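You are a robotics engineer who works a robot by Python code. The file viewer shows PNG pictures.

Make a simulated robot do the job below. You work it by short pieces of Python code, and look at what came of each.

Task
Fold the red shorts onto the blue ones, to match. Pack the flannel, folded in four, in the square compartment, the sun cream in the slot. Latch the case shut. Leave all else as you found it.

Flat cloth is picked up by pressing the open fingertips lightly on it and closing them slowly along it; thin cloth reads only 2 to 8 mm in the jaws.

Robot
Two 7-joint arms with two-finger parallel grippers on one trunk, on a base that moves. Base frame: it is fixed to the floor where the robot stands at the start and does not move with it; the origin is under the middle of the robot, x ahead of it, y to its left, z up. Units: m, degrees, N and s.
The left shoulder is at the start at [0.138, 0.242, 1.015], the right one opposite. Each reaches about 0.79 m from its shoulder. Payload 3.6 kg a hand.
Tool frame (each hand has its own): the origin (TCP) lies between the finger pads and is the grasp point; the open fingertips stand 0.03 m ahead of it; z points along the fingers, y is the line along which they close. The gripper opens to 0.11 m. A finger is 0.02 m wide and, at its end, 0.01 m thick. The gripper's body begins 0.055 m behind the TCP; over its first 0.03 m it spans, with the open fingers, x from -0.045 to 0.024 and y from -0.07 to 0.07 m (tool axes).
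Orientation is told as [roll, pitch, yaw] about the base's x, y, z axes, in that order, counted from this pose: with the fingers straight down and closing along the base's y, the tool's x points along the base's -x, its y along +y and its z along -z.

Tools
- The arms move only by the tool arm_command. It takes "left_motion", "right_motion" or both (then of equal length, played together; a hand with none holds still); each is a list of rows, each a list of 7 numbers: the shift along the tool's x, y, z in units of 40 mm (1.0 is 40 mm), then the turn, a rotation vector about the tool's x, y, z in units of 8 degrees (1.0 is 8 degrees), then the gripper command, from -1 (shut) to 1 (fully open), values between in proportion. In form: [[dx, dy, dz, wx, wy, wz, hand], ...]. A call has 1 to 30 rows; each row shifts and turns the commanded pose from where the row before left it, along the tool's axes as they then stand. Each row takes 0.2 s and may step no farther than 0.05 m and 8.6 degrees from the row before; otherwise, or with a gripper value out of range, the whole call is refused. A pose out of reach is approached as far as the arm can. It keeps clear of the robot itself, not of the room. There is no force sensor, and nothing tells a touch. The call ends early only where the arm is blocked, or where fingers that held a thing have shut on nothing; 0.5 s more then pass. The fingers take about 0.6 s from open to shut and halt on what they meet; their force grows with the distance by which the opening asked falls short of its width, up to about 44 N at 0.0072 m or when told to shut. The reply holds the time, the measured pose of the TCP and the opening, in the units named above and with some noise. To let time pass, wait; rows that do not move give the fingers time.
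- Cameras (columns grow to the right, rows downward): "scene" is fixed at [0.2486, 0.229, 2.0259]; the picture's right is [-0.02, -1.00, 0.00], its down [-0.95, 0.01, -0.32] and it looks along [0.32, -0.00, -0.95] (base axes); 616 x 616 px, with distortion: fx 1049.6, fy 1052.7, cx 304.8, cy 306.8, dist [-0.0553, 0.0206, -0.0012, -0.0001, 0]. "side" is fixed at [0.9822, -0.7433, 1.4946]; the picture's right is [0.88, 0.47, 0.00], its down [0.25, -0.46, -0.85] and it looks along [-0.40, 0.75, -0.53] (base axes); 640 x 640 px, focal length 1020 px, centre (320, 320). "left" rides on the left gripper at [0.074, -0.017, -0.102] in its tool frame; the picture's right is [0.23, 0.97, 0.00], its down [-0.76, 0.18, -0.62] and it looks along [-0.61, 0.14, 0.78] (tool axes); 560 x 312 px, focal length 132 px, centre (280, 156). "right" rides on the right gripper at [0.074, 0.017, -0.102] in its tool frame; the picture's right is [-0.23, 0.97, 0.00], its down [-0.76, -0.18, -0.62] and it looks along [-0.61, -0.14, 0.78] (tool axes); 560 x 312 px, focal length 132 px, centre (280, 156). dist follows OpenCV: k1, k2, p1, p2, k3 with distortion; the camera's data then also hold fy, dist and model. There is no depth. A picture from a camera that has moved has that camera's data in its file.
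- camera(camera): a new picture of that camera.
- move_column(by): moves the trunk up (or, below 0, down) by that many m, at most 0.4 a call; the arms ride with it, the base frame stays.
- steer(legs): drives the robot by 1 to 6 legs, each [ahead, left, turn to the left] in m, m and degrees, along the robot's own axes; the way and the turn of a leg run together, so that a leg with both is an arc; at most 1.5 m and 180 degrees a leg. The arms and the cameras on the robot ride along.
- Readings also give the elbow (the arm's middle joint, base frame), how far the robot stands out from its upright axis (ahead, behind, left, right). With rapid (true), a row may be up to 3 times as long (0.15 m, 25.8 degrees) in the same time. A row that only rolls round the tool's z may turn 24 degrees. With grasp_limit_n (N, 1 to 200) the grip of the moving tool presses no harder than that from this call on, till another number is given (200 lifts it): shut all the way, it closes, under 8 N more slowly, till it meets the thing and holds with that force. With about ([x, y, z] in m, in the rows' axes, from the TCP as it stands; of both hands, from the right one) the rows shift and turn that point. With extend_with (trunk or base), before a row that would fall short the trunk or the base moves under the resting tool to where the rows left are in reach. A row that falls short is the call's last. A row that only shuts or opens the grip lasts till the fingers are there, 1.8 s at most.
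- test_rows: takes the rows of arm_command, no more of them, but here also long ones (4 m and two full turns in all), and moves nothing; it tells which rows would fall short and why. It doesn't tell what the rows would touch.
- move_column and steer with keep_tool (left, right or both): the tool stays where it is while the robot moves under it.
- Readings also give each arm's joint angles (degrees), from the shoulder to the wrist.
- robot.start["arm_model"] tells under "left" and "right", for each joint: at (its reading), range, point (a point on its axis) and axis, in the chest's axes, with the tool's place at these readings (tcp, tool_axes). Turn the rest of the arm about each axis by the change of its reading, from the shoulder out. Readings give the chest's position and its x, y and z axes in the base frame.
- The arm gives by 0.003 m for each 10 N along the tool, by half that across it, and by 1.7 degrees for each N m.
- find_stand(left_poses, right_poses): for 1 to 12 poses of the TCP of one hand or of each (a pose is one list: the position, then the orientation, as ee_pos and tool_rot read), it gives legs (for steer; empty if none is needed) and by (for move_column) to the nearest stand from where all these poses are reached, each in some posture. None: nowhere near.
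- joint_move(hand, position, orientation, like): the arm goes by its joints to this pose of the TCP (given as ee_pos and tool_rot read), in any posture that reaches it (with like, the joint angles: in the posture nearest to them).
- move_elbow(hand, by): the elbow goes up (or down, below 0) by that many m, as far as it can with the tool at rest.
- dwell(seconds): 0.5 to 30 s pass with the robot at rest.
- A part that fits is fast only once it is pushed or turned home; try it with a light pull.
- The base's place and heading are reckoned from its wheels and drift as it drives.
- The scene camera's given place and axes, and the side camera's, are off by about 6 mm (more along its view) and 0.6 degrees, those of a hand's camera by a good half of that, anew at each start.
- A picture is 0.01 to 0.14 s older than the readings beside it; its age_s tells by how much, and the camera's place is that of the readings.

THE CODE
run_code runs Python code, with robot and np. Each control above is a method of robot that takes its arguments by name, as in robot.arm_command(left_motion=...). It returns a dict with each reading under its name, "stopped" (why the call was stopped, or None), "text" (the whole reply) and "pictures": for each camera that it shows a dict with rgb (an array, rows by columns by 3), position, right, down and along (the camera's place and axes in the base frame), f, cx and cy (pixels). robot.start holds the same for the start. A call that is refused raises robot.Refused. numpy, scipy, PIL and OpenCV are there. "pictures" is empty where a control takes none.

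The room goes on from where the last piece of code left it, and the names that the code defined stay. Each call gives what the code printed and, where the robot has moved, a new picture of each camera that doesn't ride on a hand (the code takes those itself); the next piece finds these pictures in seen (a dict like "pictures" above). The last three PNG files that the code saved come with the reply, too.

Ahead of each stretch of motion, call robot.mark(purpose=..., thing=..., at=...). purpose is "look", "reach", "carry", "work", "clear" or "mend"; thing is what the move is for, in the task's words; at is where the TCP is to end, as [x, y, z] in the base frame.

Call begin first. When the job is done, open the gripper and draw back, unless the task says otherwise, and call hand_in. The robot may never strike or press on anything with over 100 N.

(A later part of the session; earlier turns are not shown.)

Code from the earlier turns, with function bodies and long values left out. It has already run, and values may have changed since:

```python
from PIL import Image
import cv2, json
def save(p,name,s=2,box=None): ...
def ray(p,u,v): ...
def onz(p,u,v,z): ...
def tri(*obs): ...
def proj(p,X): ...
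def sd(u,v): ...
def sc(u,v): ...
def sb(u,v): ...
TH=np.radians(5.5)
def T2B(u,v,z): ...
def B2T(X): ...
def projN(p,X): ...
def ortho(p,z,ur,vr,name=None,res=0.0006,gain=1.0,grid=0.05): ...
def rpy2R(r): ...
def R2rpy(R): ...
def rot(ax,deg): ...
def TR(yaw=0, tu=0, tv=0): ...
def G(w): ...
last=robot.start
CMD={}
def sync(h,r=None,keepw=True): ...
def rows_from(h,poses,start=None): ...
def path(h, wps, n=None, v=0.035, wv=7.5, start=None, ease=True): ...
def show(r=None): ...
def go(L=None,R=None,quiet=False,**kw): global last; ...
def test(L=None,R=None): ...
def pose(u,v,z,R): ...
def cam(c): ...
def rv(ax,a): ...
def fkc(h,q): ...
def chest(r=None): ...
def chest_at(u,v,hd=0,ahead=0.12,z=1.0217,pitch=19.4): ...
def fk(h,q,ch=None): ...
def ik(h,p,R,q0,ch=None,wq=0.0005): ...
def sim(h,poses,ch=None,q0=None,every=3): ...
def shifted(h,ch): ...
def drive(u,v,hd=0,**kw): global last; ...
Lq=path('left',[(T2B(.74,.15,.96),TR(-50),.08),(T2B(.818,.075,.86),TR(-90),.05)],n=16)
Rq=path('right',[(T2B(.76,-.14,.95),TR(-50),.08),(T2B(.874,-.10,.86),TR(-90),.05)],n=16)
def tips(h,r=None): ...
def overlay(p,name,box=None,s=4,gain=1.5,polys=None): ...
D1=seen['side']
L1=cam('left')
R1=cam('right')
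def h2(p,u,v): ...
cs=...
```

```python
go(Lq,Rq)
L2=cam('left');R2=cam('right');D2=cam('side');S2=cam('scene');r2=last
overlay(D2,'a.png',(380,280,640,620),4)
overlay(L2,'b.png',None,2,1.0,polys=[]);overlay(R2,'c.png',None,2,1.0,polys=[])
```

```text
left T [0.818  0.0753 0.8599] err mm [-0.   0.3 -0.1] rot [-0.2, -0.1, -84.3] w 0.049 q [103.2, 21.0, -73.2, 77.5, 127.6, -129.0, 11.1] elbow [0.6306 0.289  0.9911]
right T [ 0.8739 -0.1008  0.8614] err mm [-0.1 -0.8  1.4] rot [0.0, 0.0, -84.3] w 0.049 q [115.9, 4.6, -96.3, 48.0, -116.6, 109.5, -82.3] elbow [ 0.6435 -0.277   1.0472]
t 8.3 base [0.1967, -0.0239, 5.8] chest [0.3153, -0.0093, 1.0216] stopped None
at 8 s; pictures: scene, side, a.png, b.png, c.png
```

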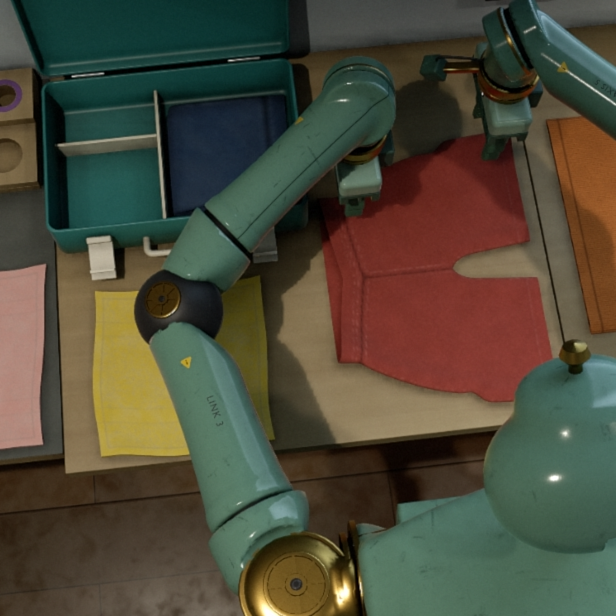

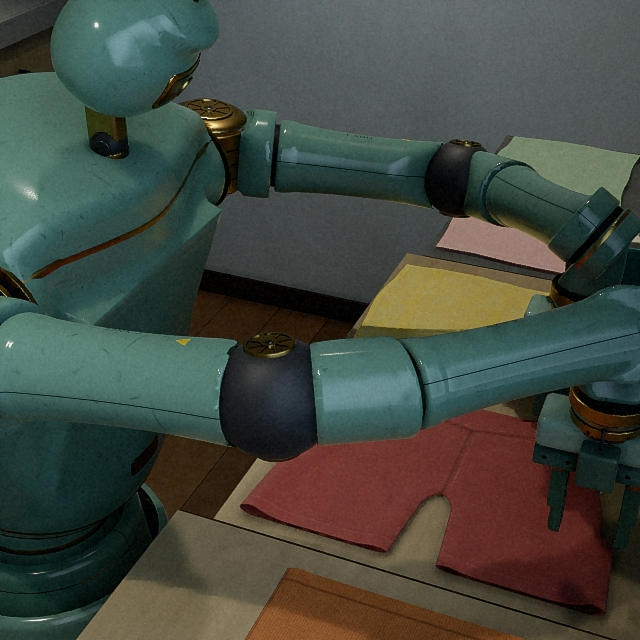

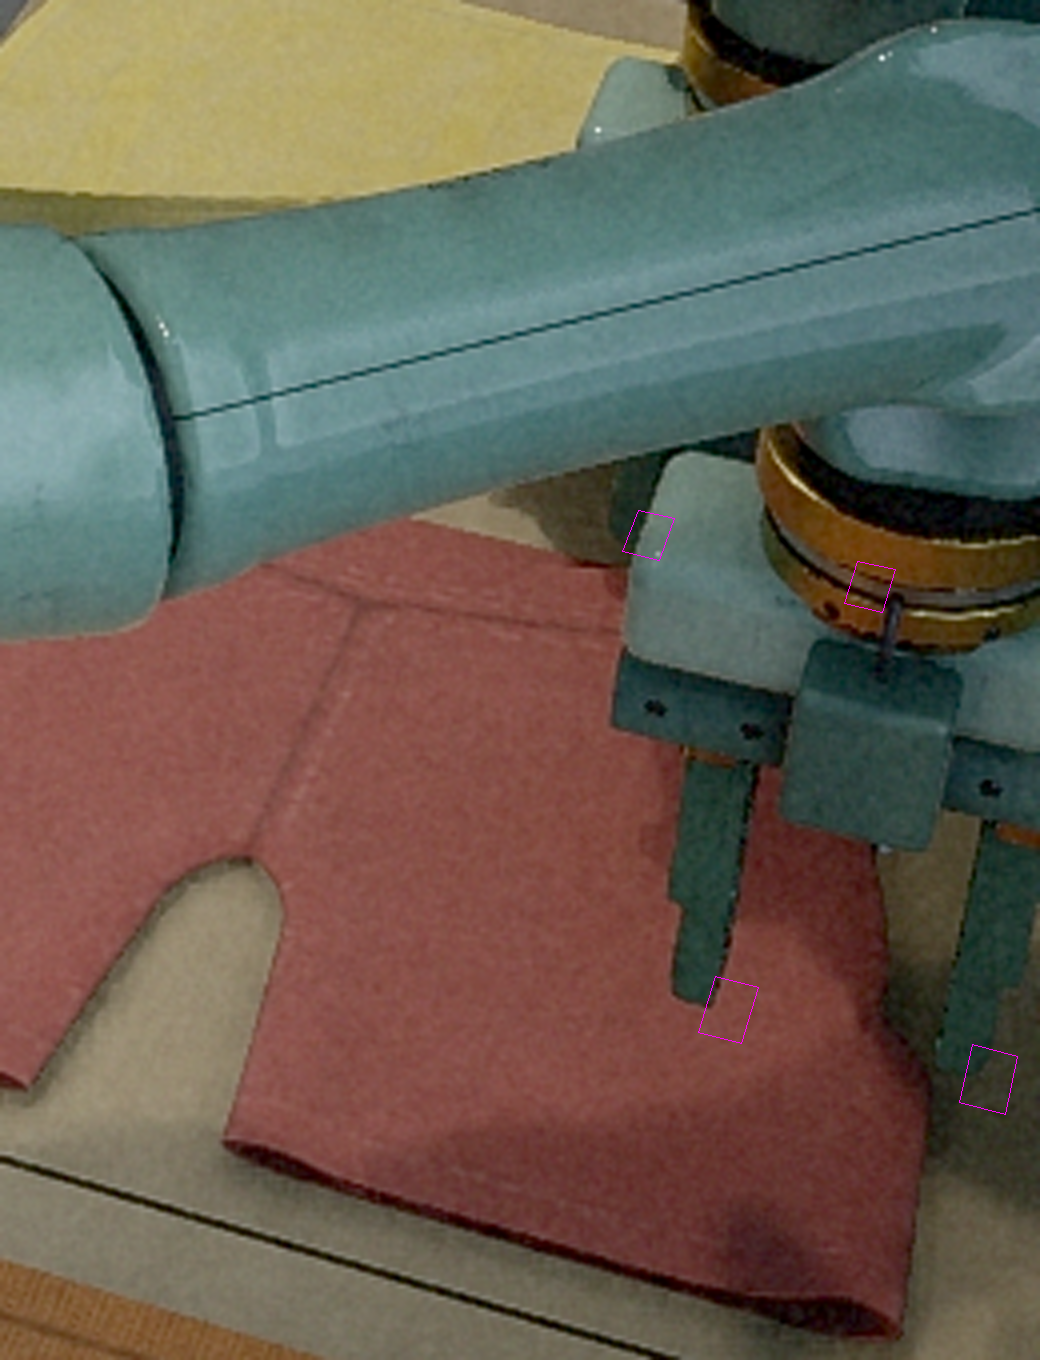

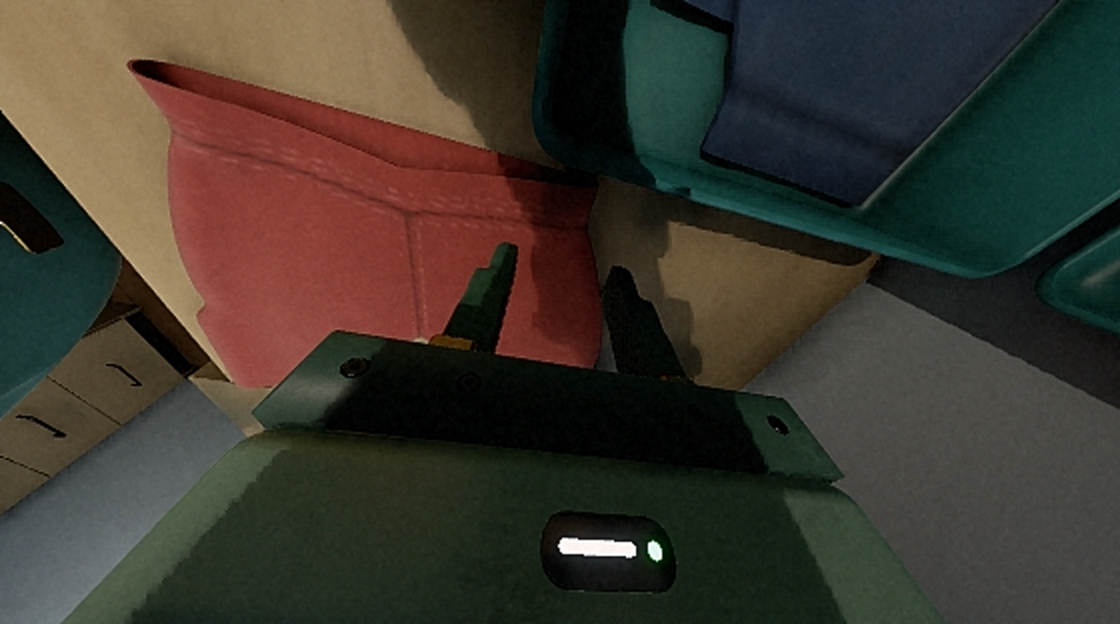

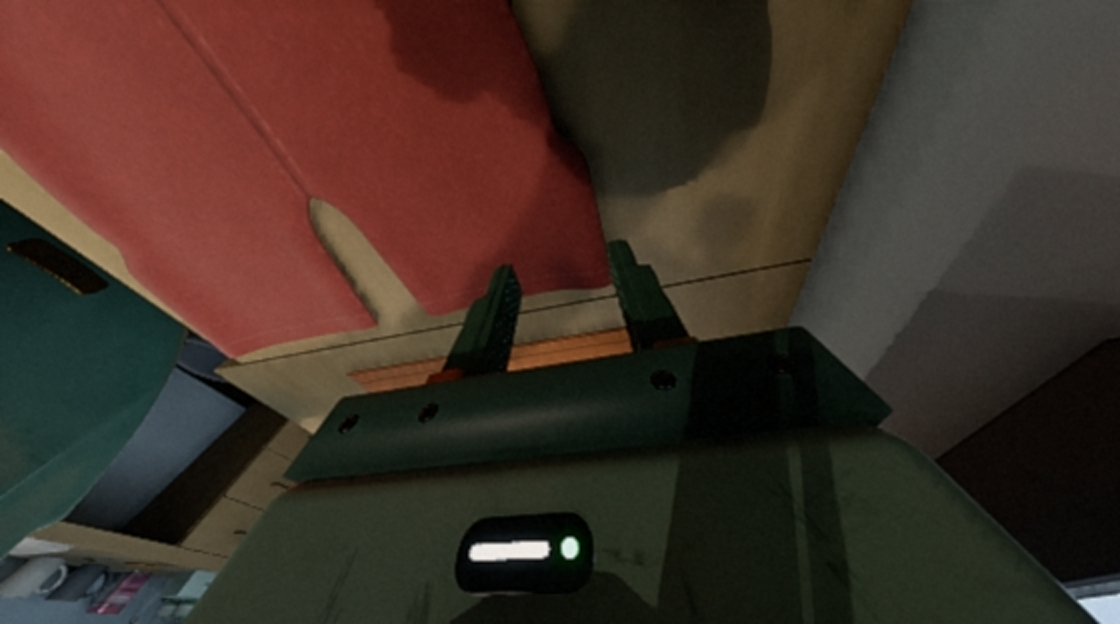

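```python
cs={'R crotch':(h2(R2,313,198),h2(L1,310,206)),
'R hem near in':(h2(R2,378,324),h2(R1,611,275)),'R hem far in':(h2(R2,427,315),h2(R1,616,305)),'R hem near out':(h2(R2,233,359),h2(R1,594,129)),
'R table corner':(h2(R2,232,366),h2(R1,568,106)),'R table2 corner':(h2(R2,215,370),h2(R1,554,46)),
'L waist near':(h2(L2,128,64),h2(L1,449,135)),'L seam':(h2(L2,409,213),h2(L1,415,223))}
for k,v in cs.items():
    X,e=tri(*v);print(k,B2T(X),np.round(e,4))
ortho(R2,0.79,(0.6,1.05),(-0.25,0.1),'a.png',res=0.0005);ortho(L2,0.79,(0.6,1.05),(-0.05,0.35),'b.png',res=0.0005,gain=1.4)
```

```text
R crotch [ 0.7178 -0.041   0.7835] [0.0046 0.0046]
R hem near in [ 0.6943 -0.1395  0.7856] [0.0018 0.0018]
R hem far in [ 0.7439 -0.1387  0.7868] [0.0023 0.0023]
R hem near out [ 0.5346 -0.1402  0.7934] [0.0043 0.0043]
R table corner [ 0.5118 -0.1562  0.7871] [0.0006 0.0006]
R table2 corner [ 0.4719 -0.1608  0.7803] [0.0024 0.0024]
L waist near [0.6057 0.1179 0.7962] [0.0019 0.0019]
L seam [0.7135 0.0679 0.7772] [0.0015 0.0015]
at 8 s; pictures: a.png, b.png
```

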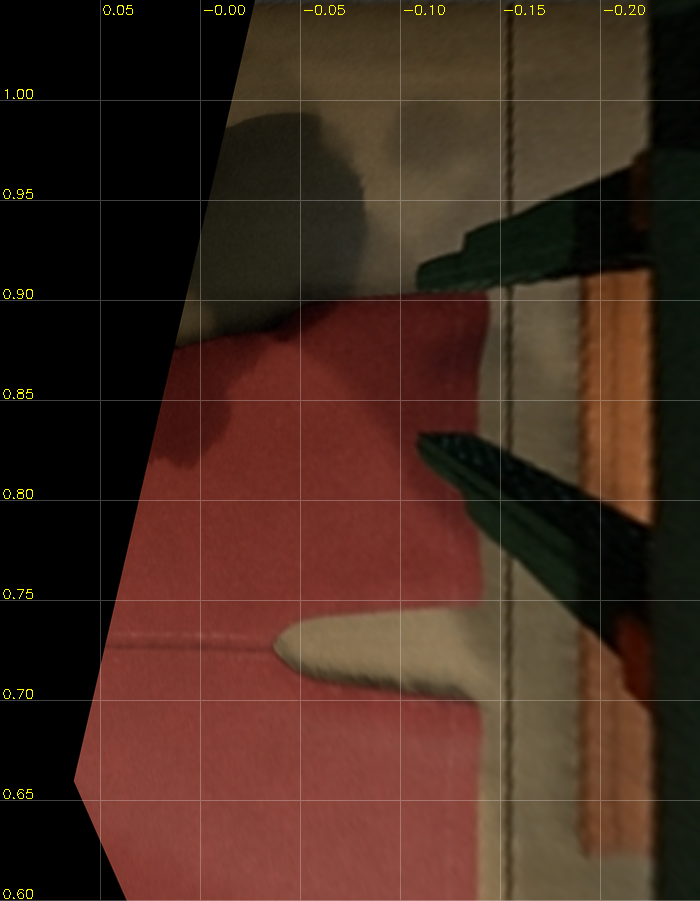

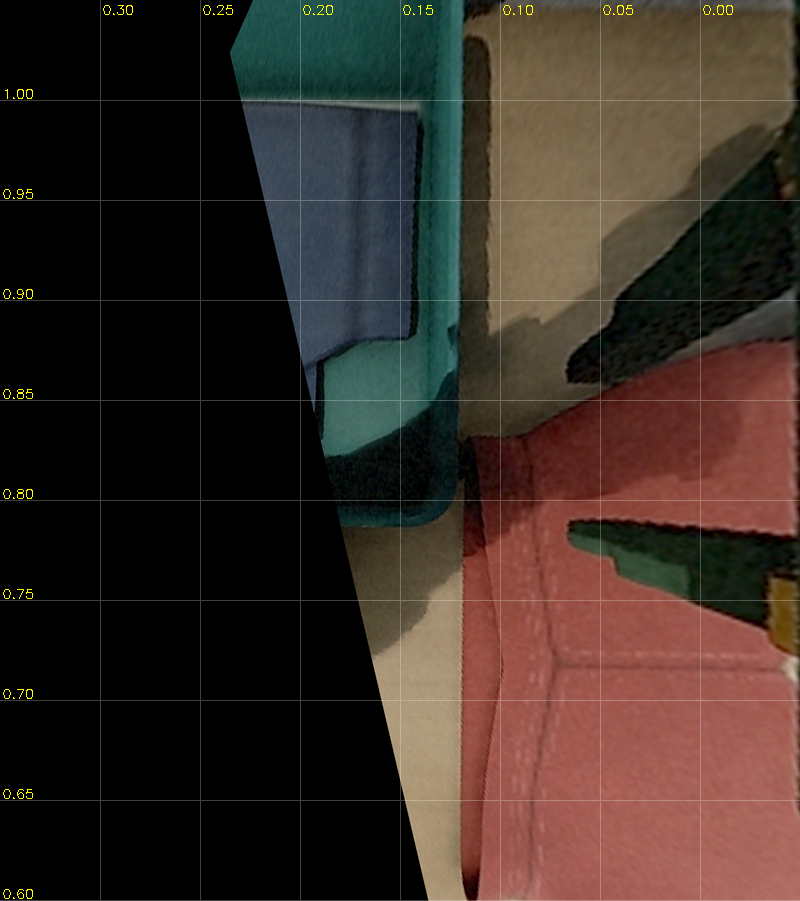

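```python
def zs(r=None):
    r=r or last
    return [round(1000*(r[h+'_ee_pos'][2]-CMD[h][0][2]),1) for h in('left','right')]
go(path('left',[(T2B(.819,.075,.822),None,None)],n=5),path('right',[(T2B(.878,-.10,.822),None,None)],n=5))
zl=zr=0.822;dl=dr=False
e0=zs()
for i in range(6):
    if not dl: zl-=0.003
    if not dr: zr-=0.003
    go(path('left',[(T2B(.819,.075,zl),None,None)],n=1),path('right',[(T2B(.878,-.10,zr),None,None)],n=1),quiet=True)
    e=zs();print(round(zl,4),round(zr,4),e,last['left_tool_rot'],last['right_tool_rot'],last['clock'])
    if e[0]-max(e0[0],0)>1.2: dl=True
    if e[1]-max(e0[1],0)>1.2: dr=True
    if dl and dr: break
show()
L3=cam('left');R3=cam('right');D3=cam('side')
overlay(D3,'a.png',(460,440,640,640),5)
overlay(L3,'b.png',(180,60,380,200),5,1.4,polys=[]);overlay(R3,'c.png',(180,60,380,200),5,1.4,polys=[])
```

```text
left T [0.8184 0.0753 0.823 ] err mm [-0.6  0.3  1. ] rot [-0.1, -0.2, -84.3] w 0.049 q [98.4, 21.0, -72.5, 77.8, 121.3, -125.5, 8.3] elbow [0.6276 0.288  0.966 ]
right T [ 0.8776 -0.1004  0.8229] err mm [-0.4 -0.4  0.9] rot [-0.1, 0.0, -84.3] w 0.049 q [111.8, 4.0, -96.6, 46.5, -117.1, 105.4, -81.1] elbow [ 0.6447 -0.2732  1.0249]
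t 9.8 base [0.1967, -0.0239, 5.8] chest [0.3153, -0.0093, 1.0216] stopped None
0.819 0.819 [np.float64(1.0), np.float64(0.7)] [-0.2, -0.2, -84.3] [0.0, 0.0, -84.3] 10.4
0.816 0.816 [np.float64(0.6), np.float64(1.1)] [-0.2, -0.2, -84.3] [0.0, 0.0, -84.3] 11.0
0.813 0.813 [np.float64(2.1), np.float64(1.1)] [-0.2, -0.2, -84.3] [0.0, 0.0, -84.2] 11.4
0.81 0.81 [np.float64(4.8), np.float64(0.9)] [-0.1, 0.3, -84.4] [0.0, 0.0, -84.3] 12.2
0.81 0.807 [np.float64(4.8), np.float64(1.4)] [0.0, 0.3, -84.4] [0.0, -0.1, -84.2] 12.9
0.81 0.804 [np.float64(4.8), np.float64(3.7)] [0.0, 0.3, -84.5] [0.0, 0.0, -84.3] 13.4
left T [0.8185 0.075  0.8148] err mm [-0.5 -0.   4.8] rot [0.0, 0.3, -84.5] w 0.049 q [97.5, 20.6, -72.7, 77.3, 119.7, -124.9, 7.5] elbow [0.6273 0.2862 0.9619]
right T [ 0.8772 -0.1003  0.8077] err mm [-0.8 -0.3  3.7] rot [0.0, 0.0, -84.3] w 0.049 q [110.1, 3.7, -96.7, 45.9, -117.3, 103.7, -80.6] elbow [ 0.6449 -0.2721  1.0162]
t 13.4 base [0.1967, -0.0239, 5.8] chest [0.3141, -0.0096, 1.0216] stopped None
at 13 s; pictures: scene, side, a.png, b.png, c.png
```

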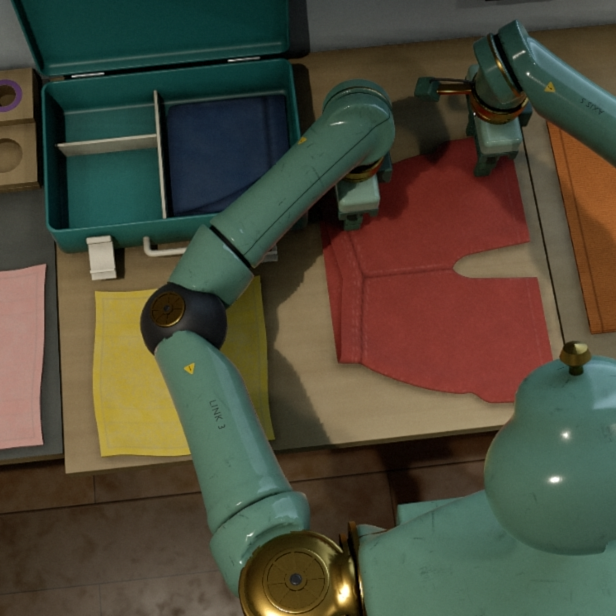

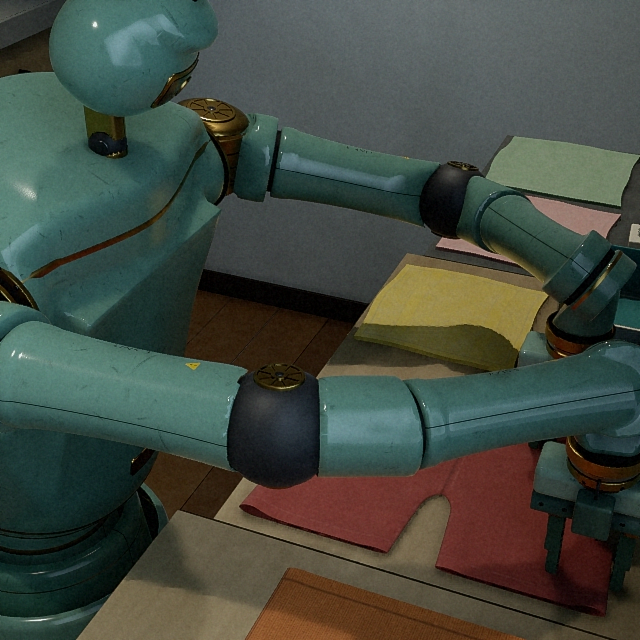

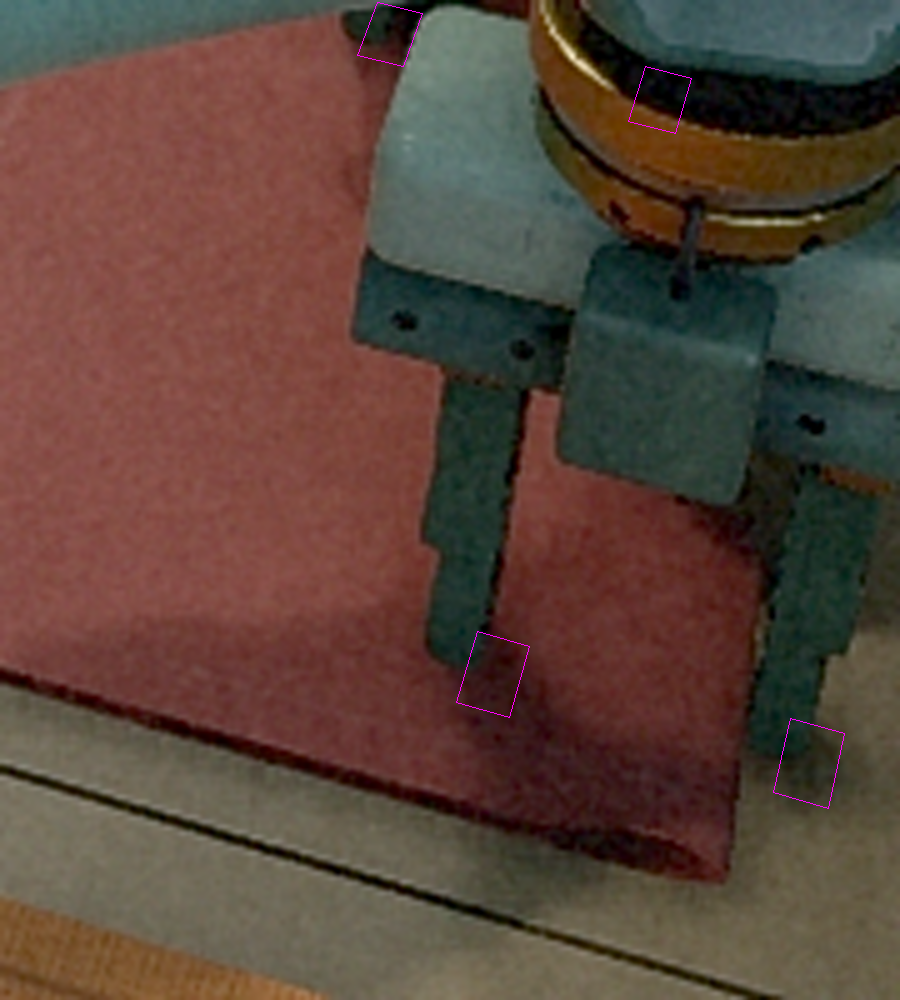

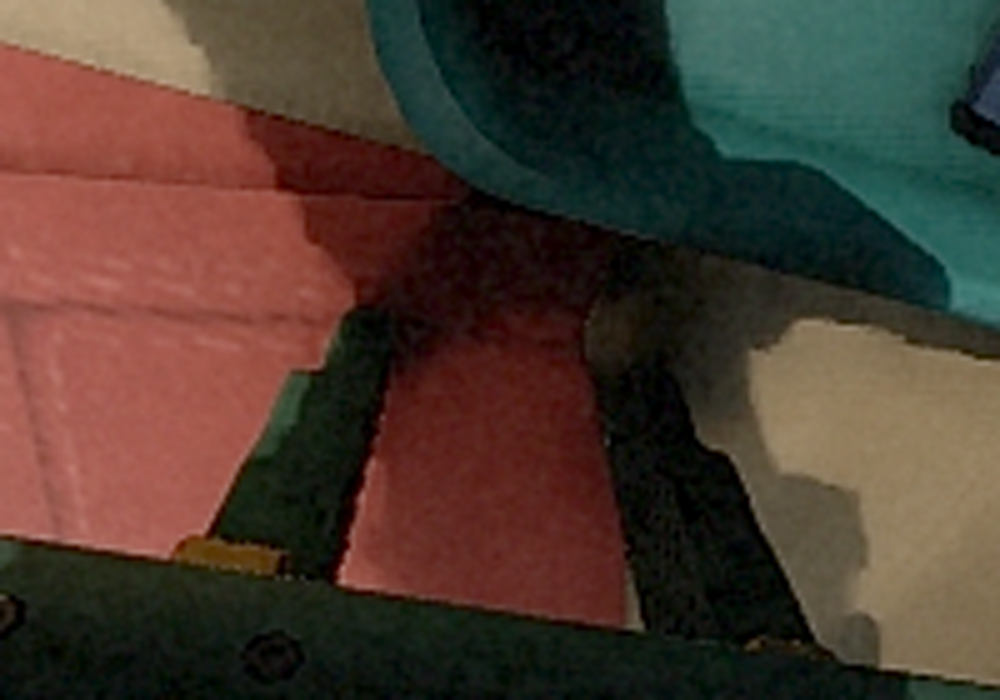

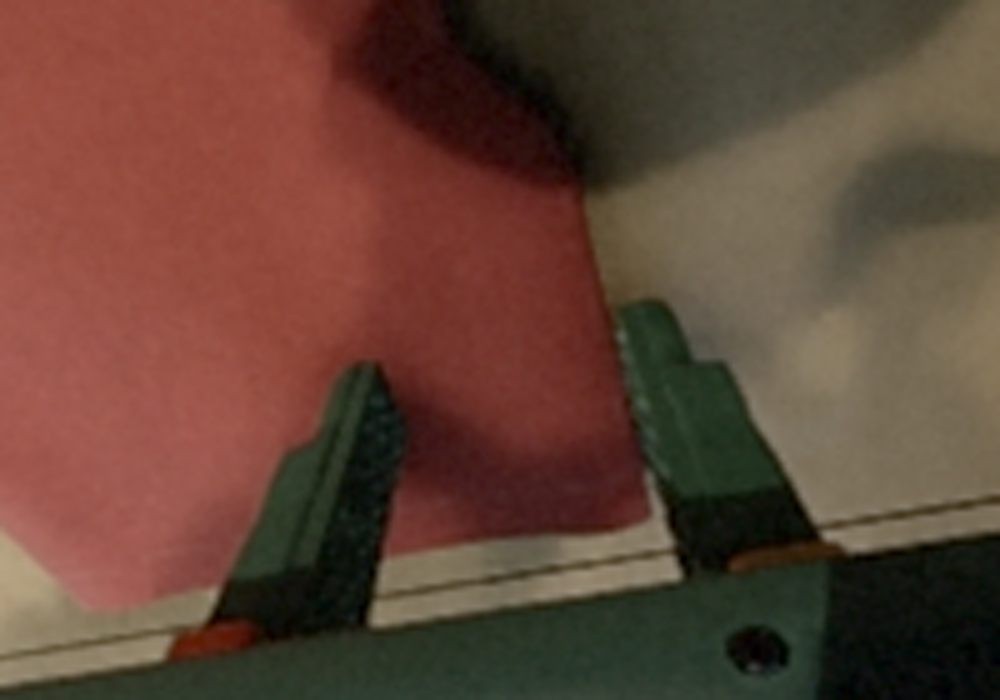

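```python
def closing(h,p,w0,n,w1=0.0):
    p0,R,_=CMD[h];p=np.array(p)
    return [(p0+(p-p0)*min(1,(i+1)/2),R,w0+(w1-w0)*(i+1)/n) for i in range(n)]+[(p,R,w1)]*2
robot.mark(purpose='work',thing='red shorts',at=[float(x) for x in T2B(0.575,-0.10,0.83)])
go(closing('left',T2B(.819,.075,.812),0.05,10),closing('right',T2B(.878,-.10,.805),0.05,10))
L3=cam('left');R3=cam('right');D3=cam('side')
overlay(D3,'a.png',(460,440,640,640),5,polys=[])
overlay(L3,'b.png',(180,60,380,200),5,1.4,polys=[]);overlay(R3,'c.png',(180,60,380,200),5,1.4,polys=[])
```

```text
left T [0.8181 0.0744 0.8154] err mm [-0.9 -0.6  3.4] rot [-0.1, -0.2, -84.3] w 0.0058 q [97.4, 20.8, -72.5, 77.5, 119.9, -124.6, 7.5] elbow [0.6276 0.2872 0.961 ]
right T [ 0.877  -0.0997  0.8088] err mm [-1.   0.3  3.8] rot [-0.3, 0.1, -84.2] w 0.005 q [110.3, 3.5, -96.8, 45.7, -117.0, 104.0, -80.9] elbow [ 0.6451 -0.2712  1.0169]
t 22.0 base [0.1967, -0.0239, 5.8] chest [0.3143, -0.0096, 1.0215] stopped None
at 22 s; pictures: scene, side, a.png, b.png, c.png
```

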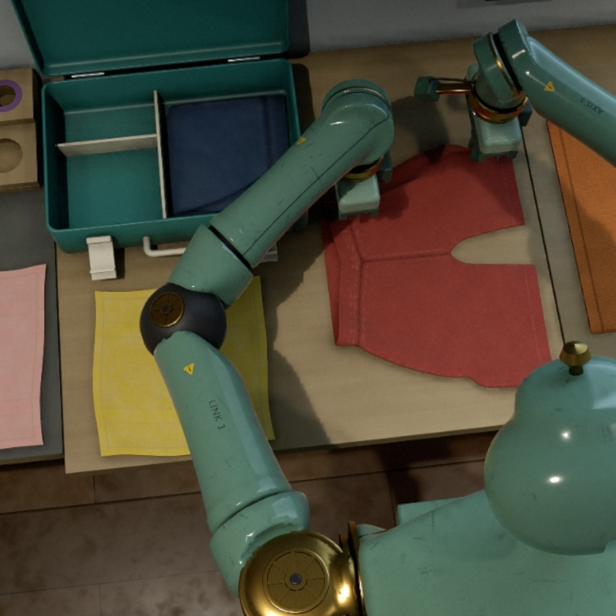

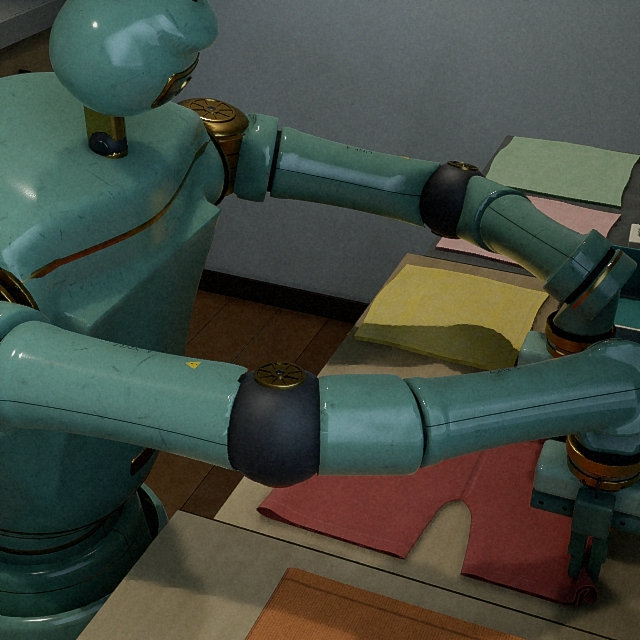

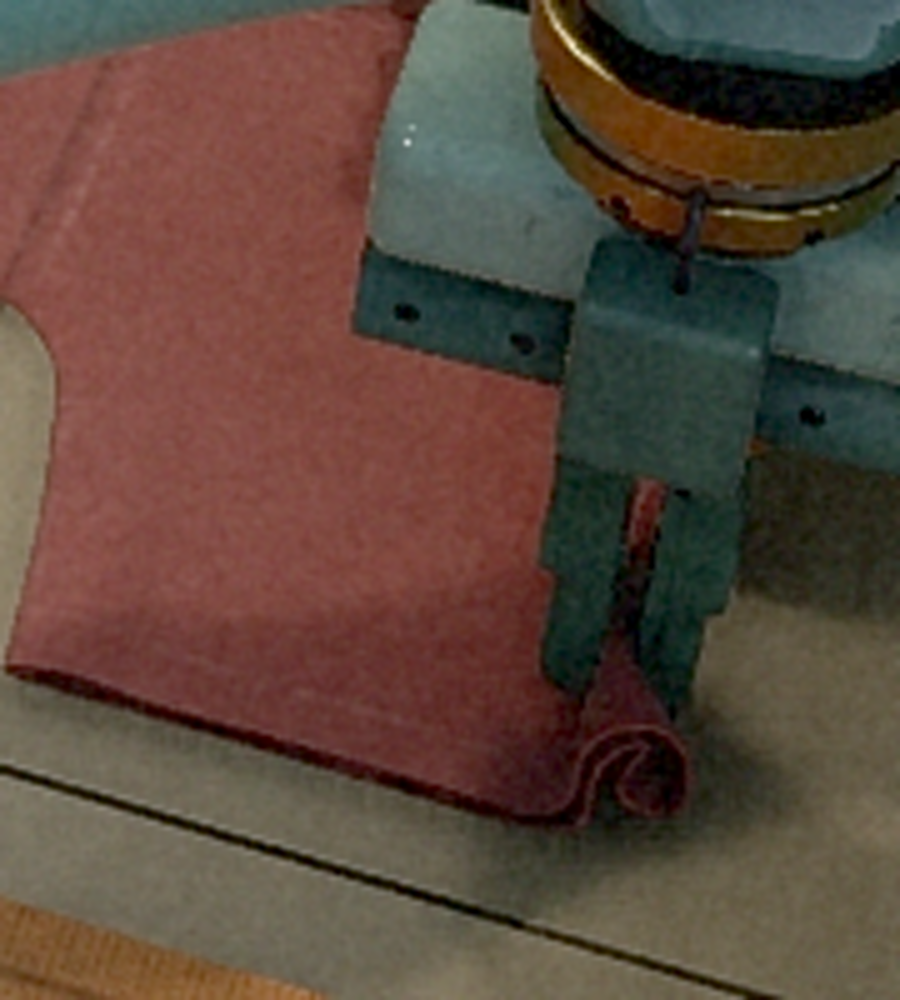

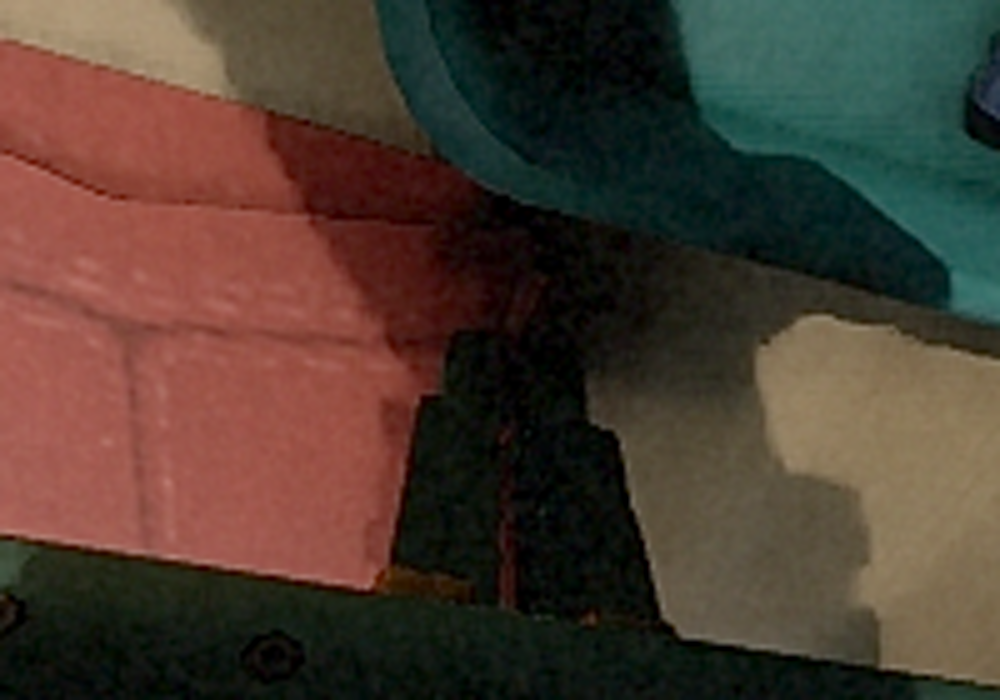

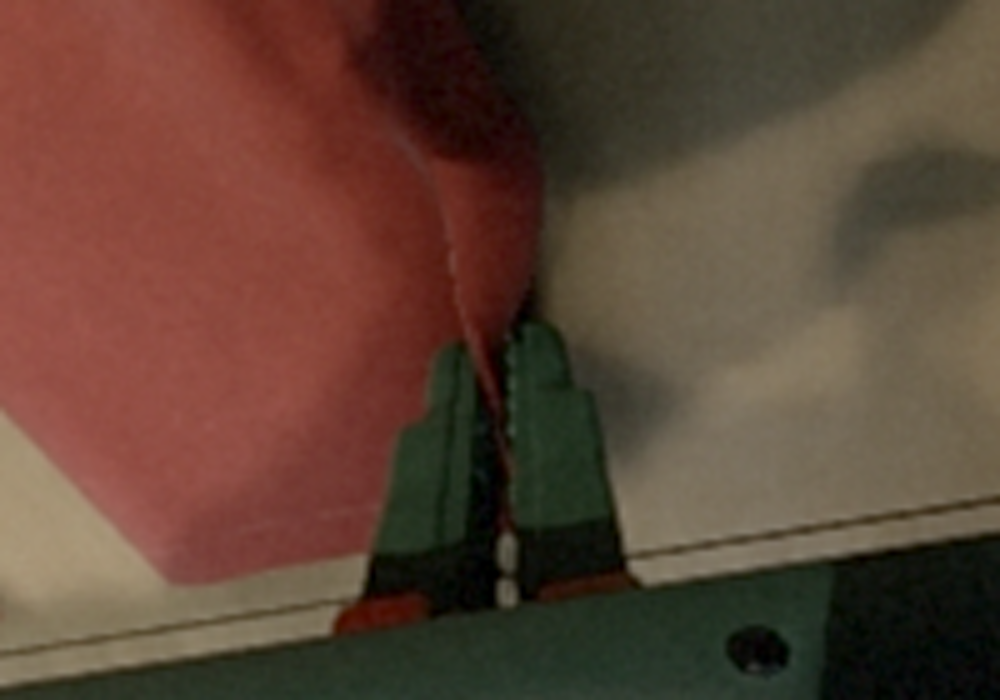

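```python
S4=seen['scene']
print('centre',B2T(onz(S4,451,250,0.784)),B2T(onz(S4,362,260,0.784)),'near waist',B2T(onz(S4,340,345,0.79)),'hem out',B2T(onz(D3,258,508,0.785)))
def arc(h,u1,v1,z1,H,yaw,tu1,n,tv1=0,w=0.0):
    p0,R,_=CMD[h];t0=B2T(p0+R[:,2]*0.03);out=[]
    inc=np.ones(n);inc[0]=.6;inc[-1]=.5;s=np.cumsum(inc)/inc.sum()
    for x in s:
        k=0.5*(1-np.cos(np.pi*x))*0.6+0.4*x
        Q=TR(yaw,tu1*k,tv1*k)
        t=T2B(t0[0]+(u1-t0[0])*k,t0[1]+(v1-t0[1])*k,t0[2]+(z1-t0[2])*k+H*np.sin(np.pi*x))
        out.append((t-Q[:,2]*0.03,Q,w))
    return out
Lq=arc('left',0.662,0.075,0.803,0.052,-90,18,16)
Rq=arc('right',0.603,-0.10,0.797,0.092,-90,18,16)
t=test(Lq,Rq)
if 'every row' in t['text']:
    go(Lq,Rq)
    L3=cam('left');R3=cam('right');D3=cam('side')
    overlay(D3,'a.png',(200,340,560,640),3,polys=[])
    overlay(L3,'b.png',None,2,1.3,polys=[]);overlay(R3,'c.png',None,2,1.3,polys=[])
```

```text
centre [ 0.7423 -0.0361  0.784 ] [0.7414 0.0784 0.784 ] near waist [0.6314 0.1202 0.79  ] hem out [ 0.547  -0.1334  0.785 ]
every row is in reach
left T [0.6514 0.0743 0.8326] err mm [-1.3 -0.7  1.1] rot [17.8, -0.1, -84.6] w 0.0053 q [100.1, 35.7, -81.2, 133.4, 111.6, -123.1, 46.6] elbow [0.5965 0.3617 0.9781]
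right T [ 0.5929 -0.1     0.8269] err mm [-0.8  0.   1.4] rot [17.9, 0.2, -84.7] w 0.005 q [112.8, 22.3, -94.8, 137.7, -144.1, 113.7, -11.6] elbow [ 0.6302 -0.3721  1.0319]
t 25.7 base [0.1967, -0.0239, 5.8] chest [0.3145, -0.0096, 1.0226] stopped None
at 26 s; pictures: scene, side, a.png, b.png, c.png
```

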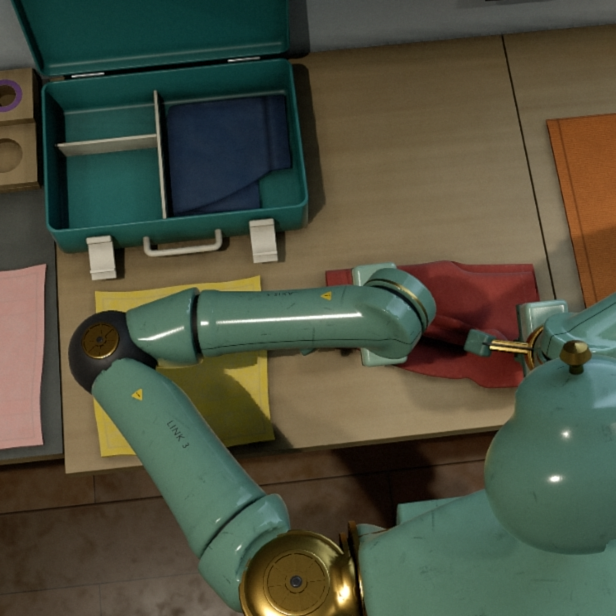

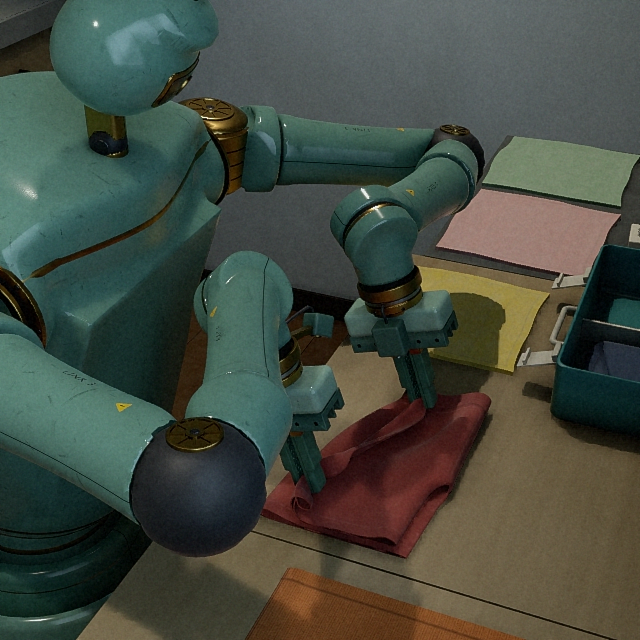

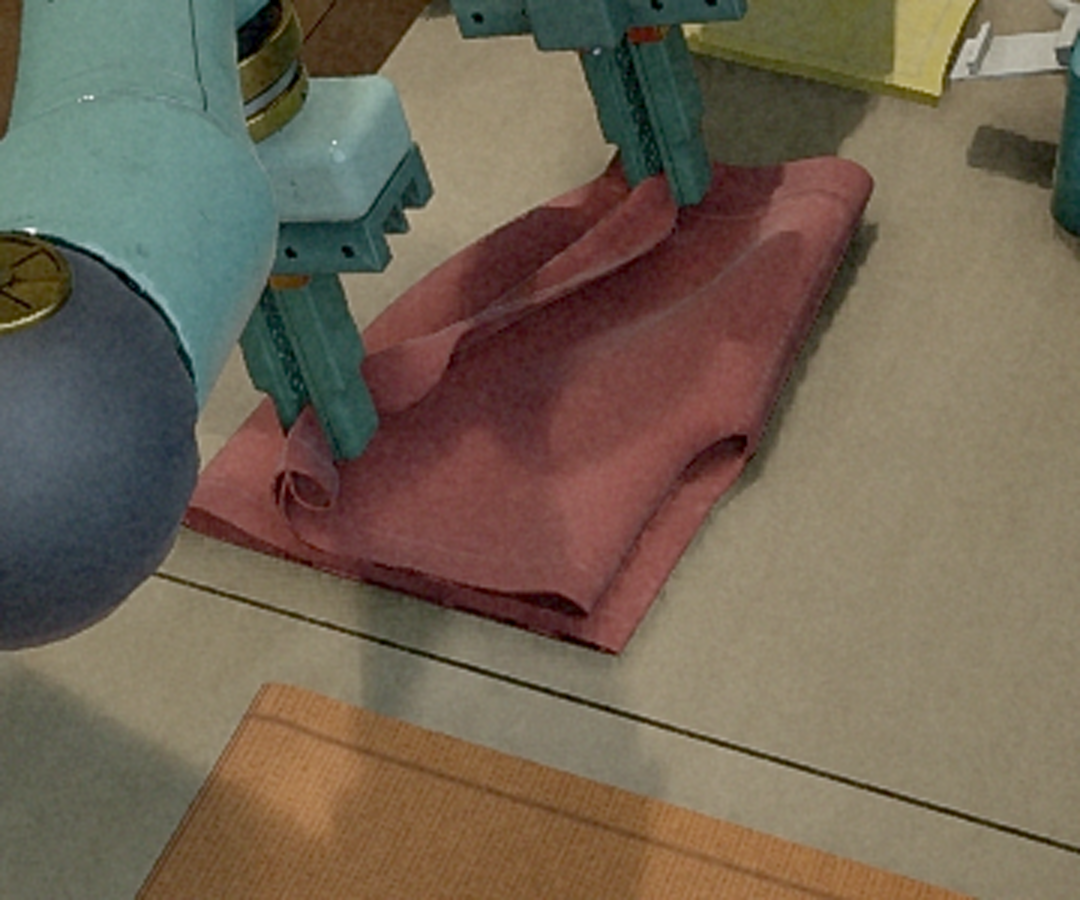

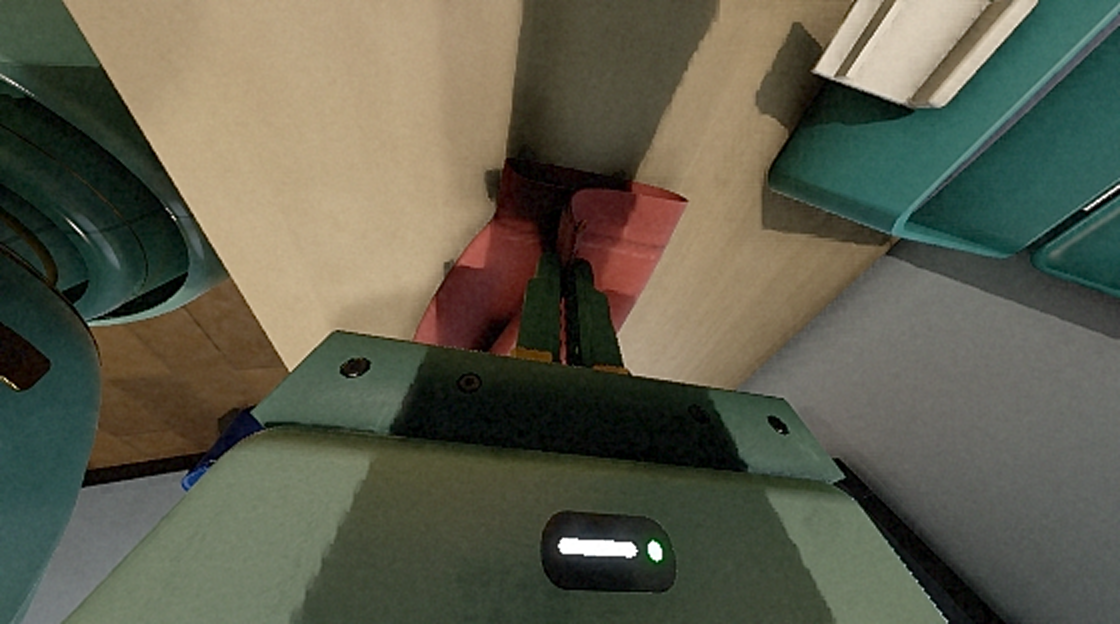

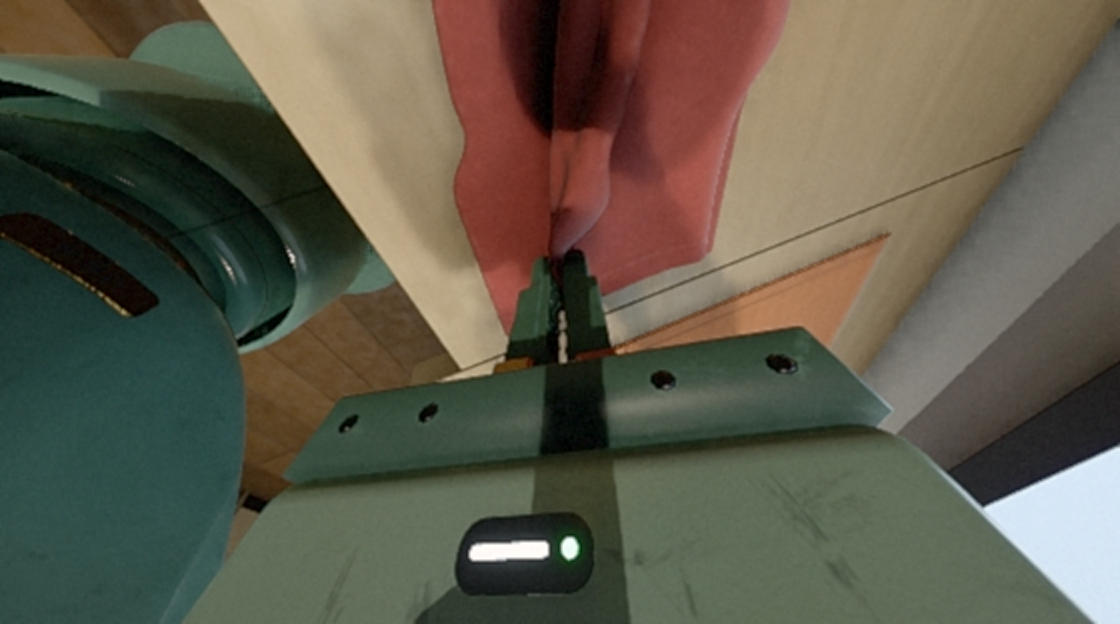

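```python
def tip(u,v,z,R): return T2B(u,v,z)-R[:,2]*0.03
robot.mark(purpose='clear',thing='red shorts',at=[float(x) for x in T2B(0.55,-0.12,0.88)])
Ra=TR(-90,12);Rb=TR(-90,4)
Lq=path('left',[(tip(.645,.075,.803,Ra),Ra,.03),(tip(.606,.075,.803,Rb),Rb,.03),(tip(.598,.078,.84,TR(-88)),TR(-88),.035)],n=8,ease=False)
Rq=path('right',[(tip(.586,-.10,.797,Ra),Ra,.03),(tip(.547,-.10,.797,Rb),Rb,.03),(tip(.54,-.105,.835,TR(-88)),TR(-88),.035)],n=8,ease=False)
Lq2=path('left',[(T2B(.63,.10,.905),TR(-50),.045),(T2B(.685,.115,.89),TR(0),.055)],n=13,start=Lq[-1])
Rq2=path('right',[(T2B(.53,-.17,.94),TR(-70),.05),(T2B(.56,-.36,1.0),TR(-20),.06)],n=13,start=Rq[-1])
t=test(Lq+Lq2,Rq+Rq2)
if 'every row' in t['text']:
    go(Lq,Rq,quiet=True)
    robot.mark(purpose='reach',thing='red shorts',at=[float(x) for x in T2B(0.685,0.10,0.82)])
    go(Lq2,Rq2)
    L3=cam('left');R3=cam('right');D3=cam('side')
    overlay(D3,'a.png',(200,340,560,640),3,polys=[])
    overlay(L3,'b.png',None,2,1.3,polys=[]);ortho(D3,0.787,(0.48,0.85),(-0.22,0.2),'c.png',gain=1.5,res=0.0004)
```

```text
every row is in reach
left T [0.6848 0.1144 0.8905] err mm [-0.2 -0.6  0.5] rot [0.3, 0.1, 5.7] w 0.0554 q [126.0, 40.3, -97.1, 115.3, 137.1, -107.1, 108.1] elbow [0.5773 0.3825 1.0849]
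right T [ 0.5593 -0.3607  1.0012] err mm [-0.7 -0.7  1.2] rot [0.1, 0.0, -14.6] w 0.0579 q [141.8, 77.2, -83.7, 131.9, -116.5, 146.3, -157.0] elbow [ 0.4134 -0.5793  1.0689]
t 31.2 base [0.1967, -0.0239, 5.8] chest [0.3155, -0.0095, 1.0211] stopped None
at 31 s; pictures: scene, side, a.png, b.png, c.png
```

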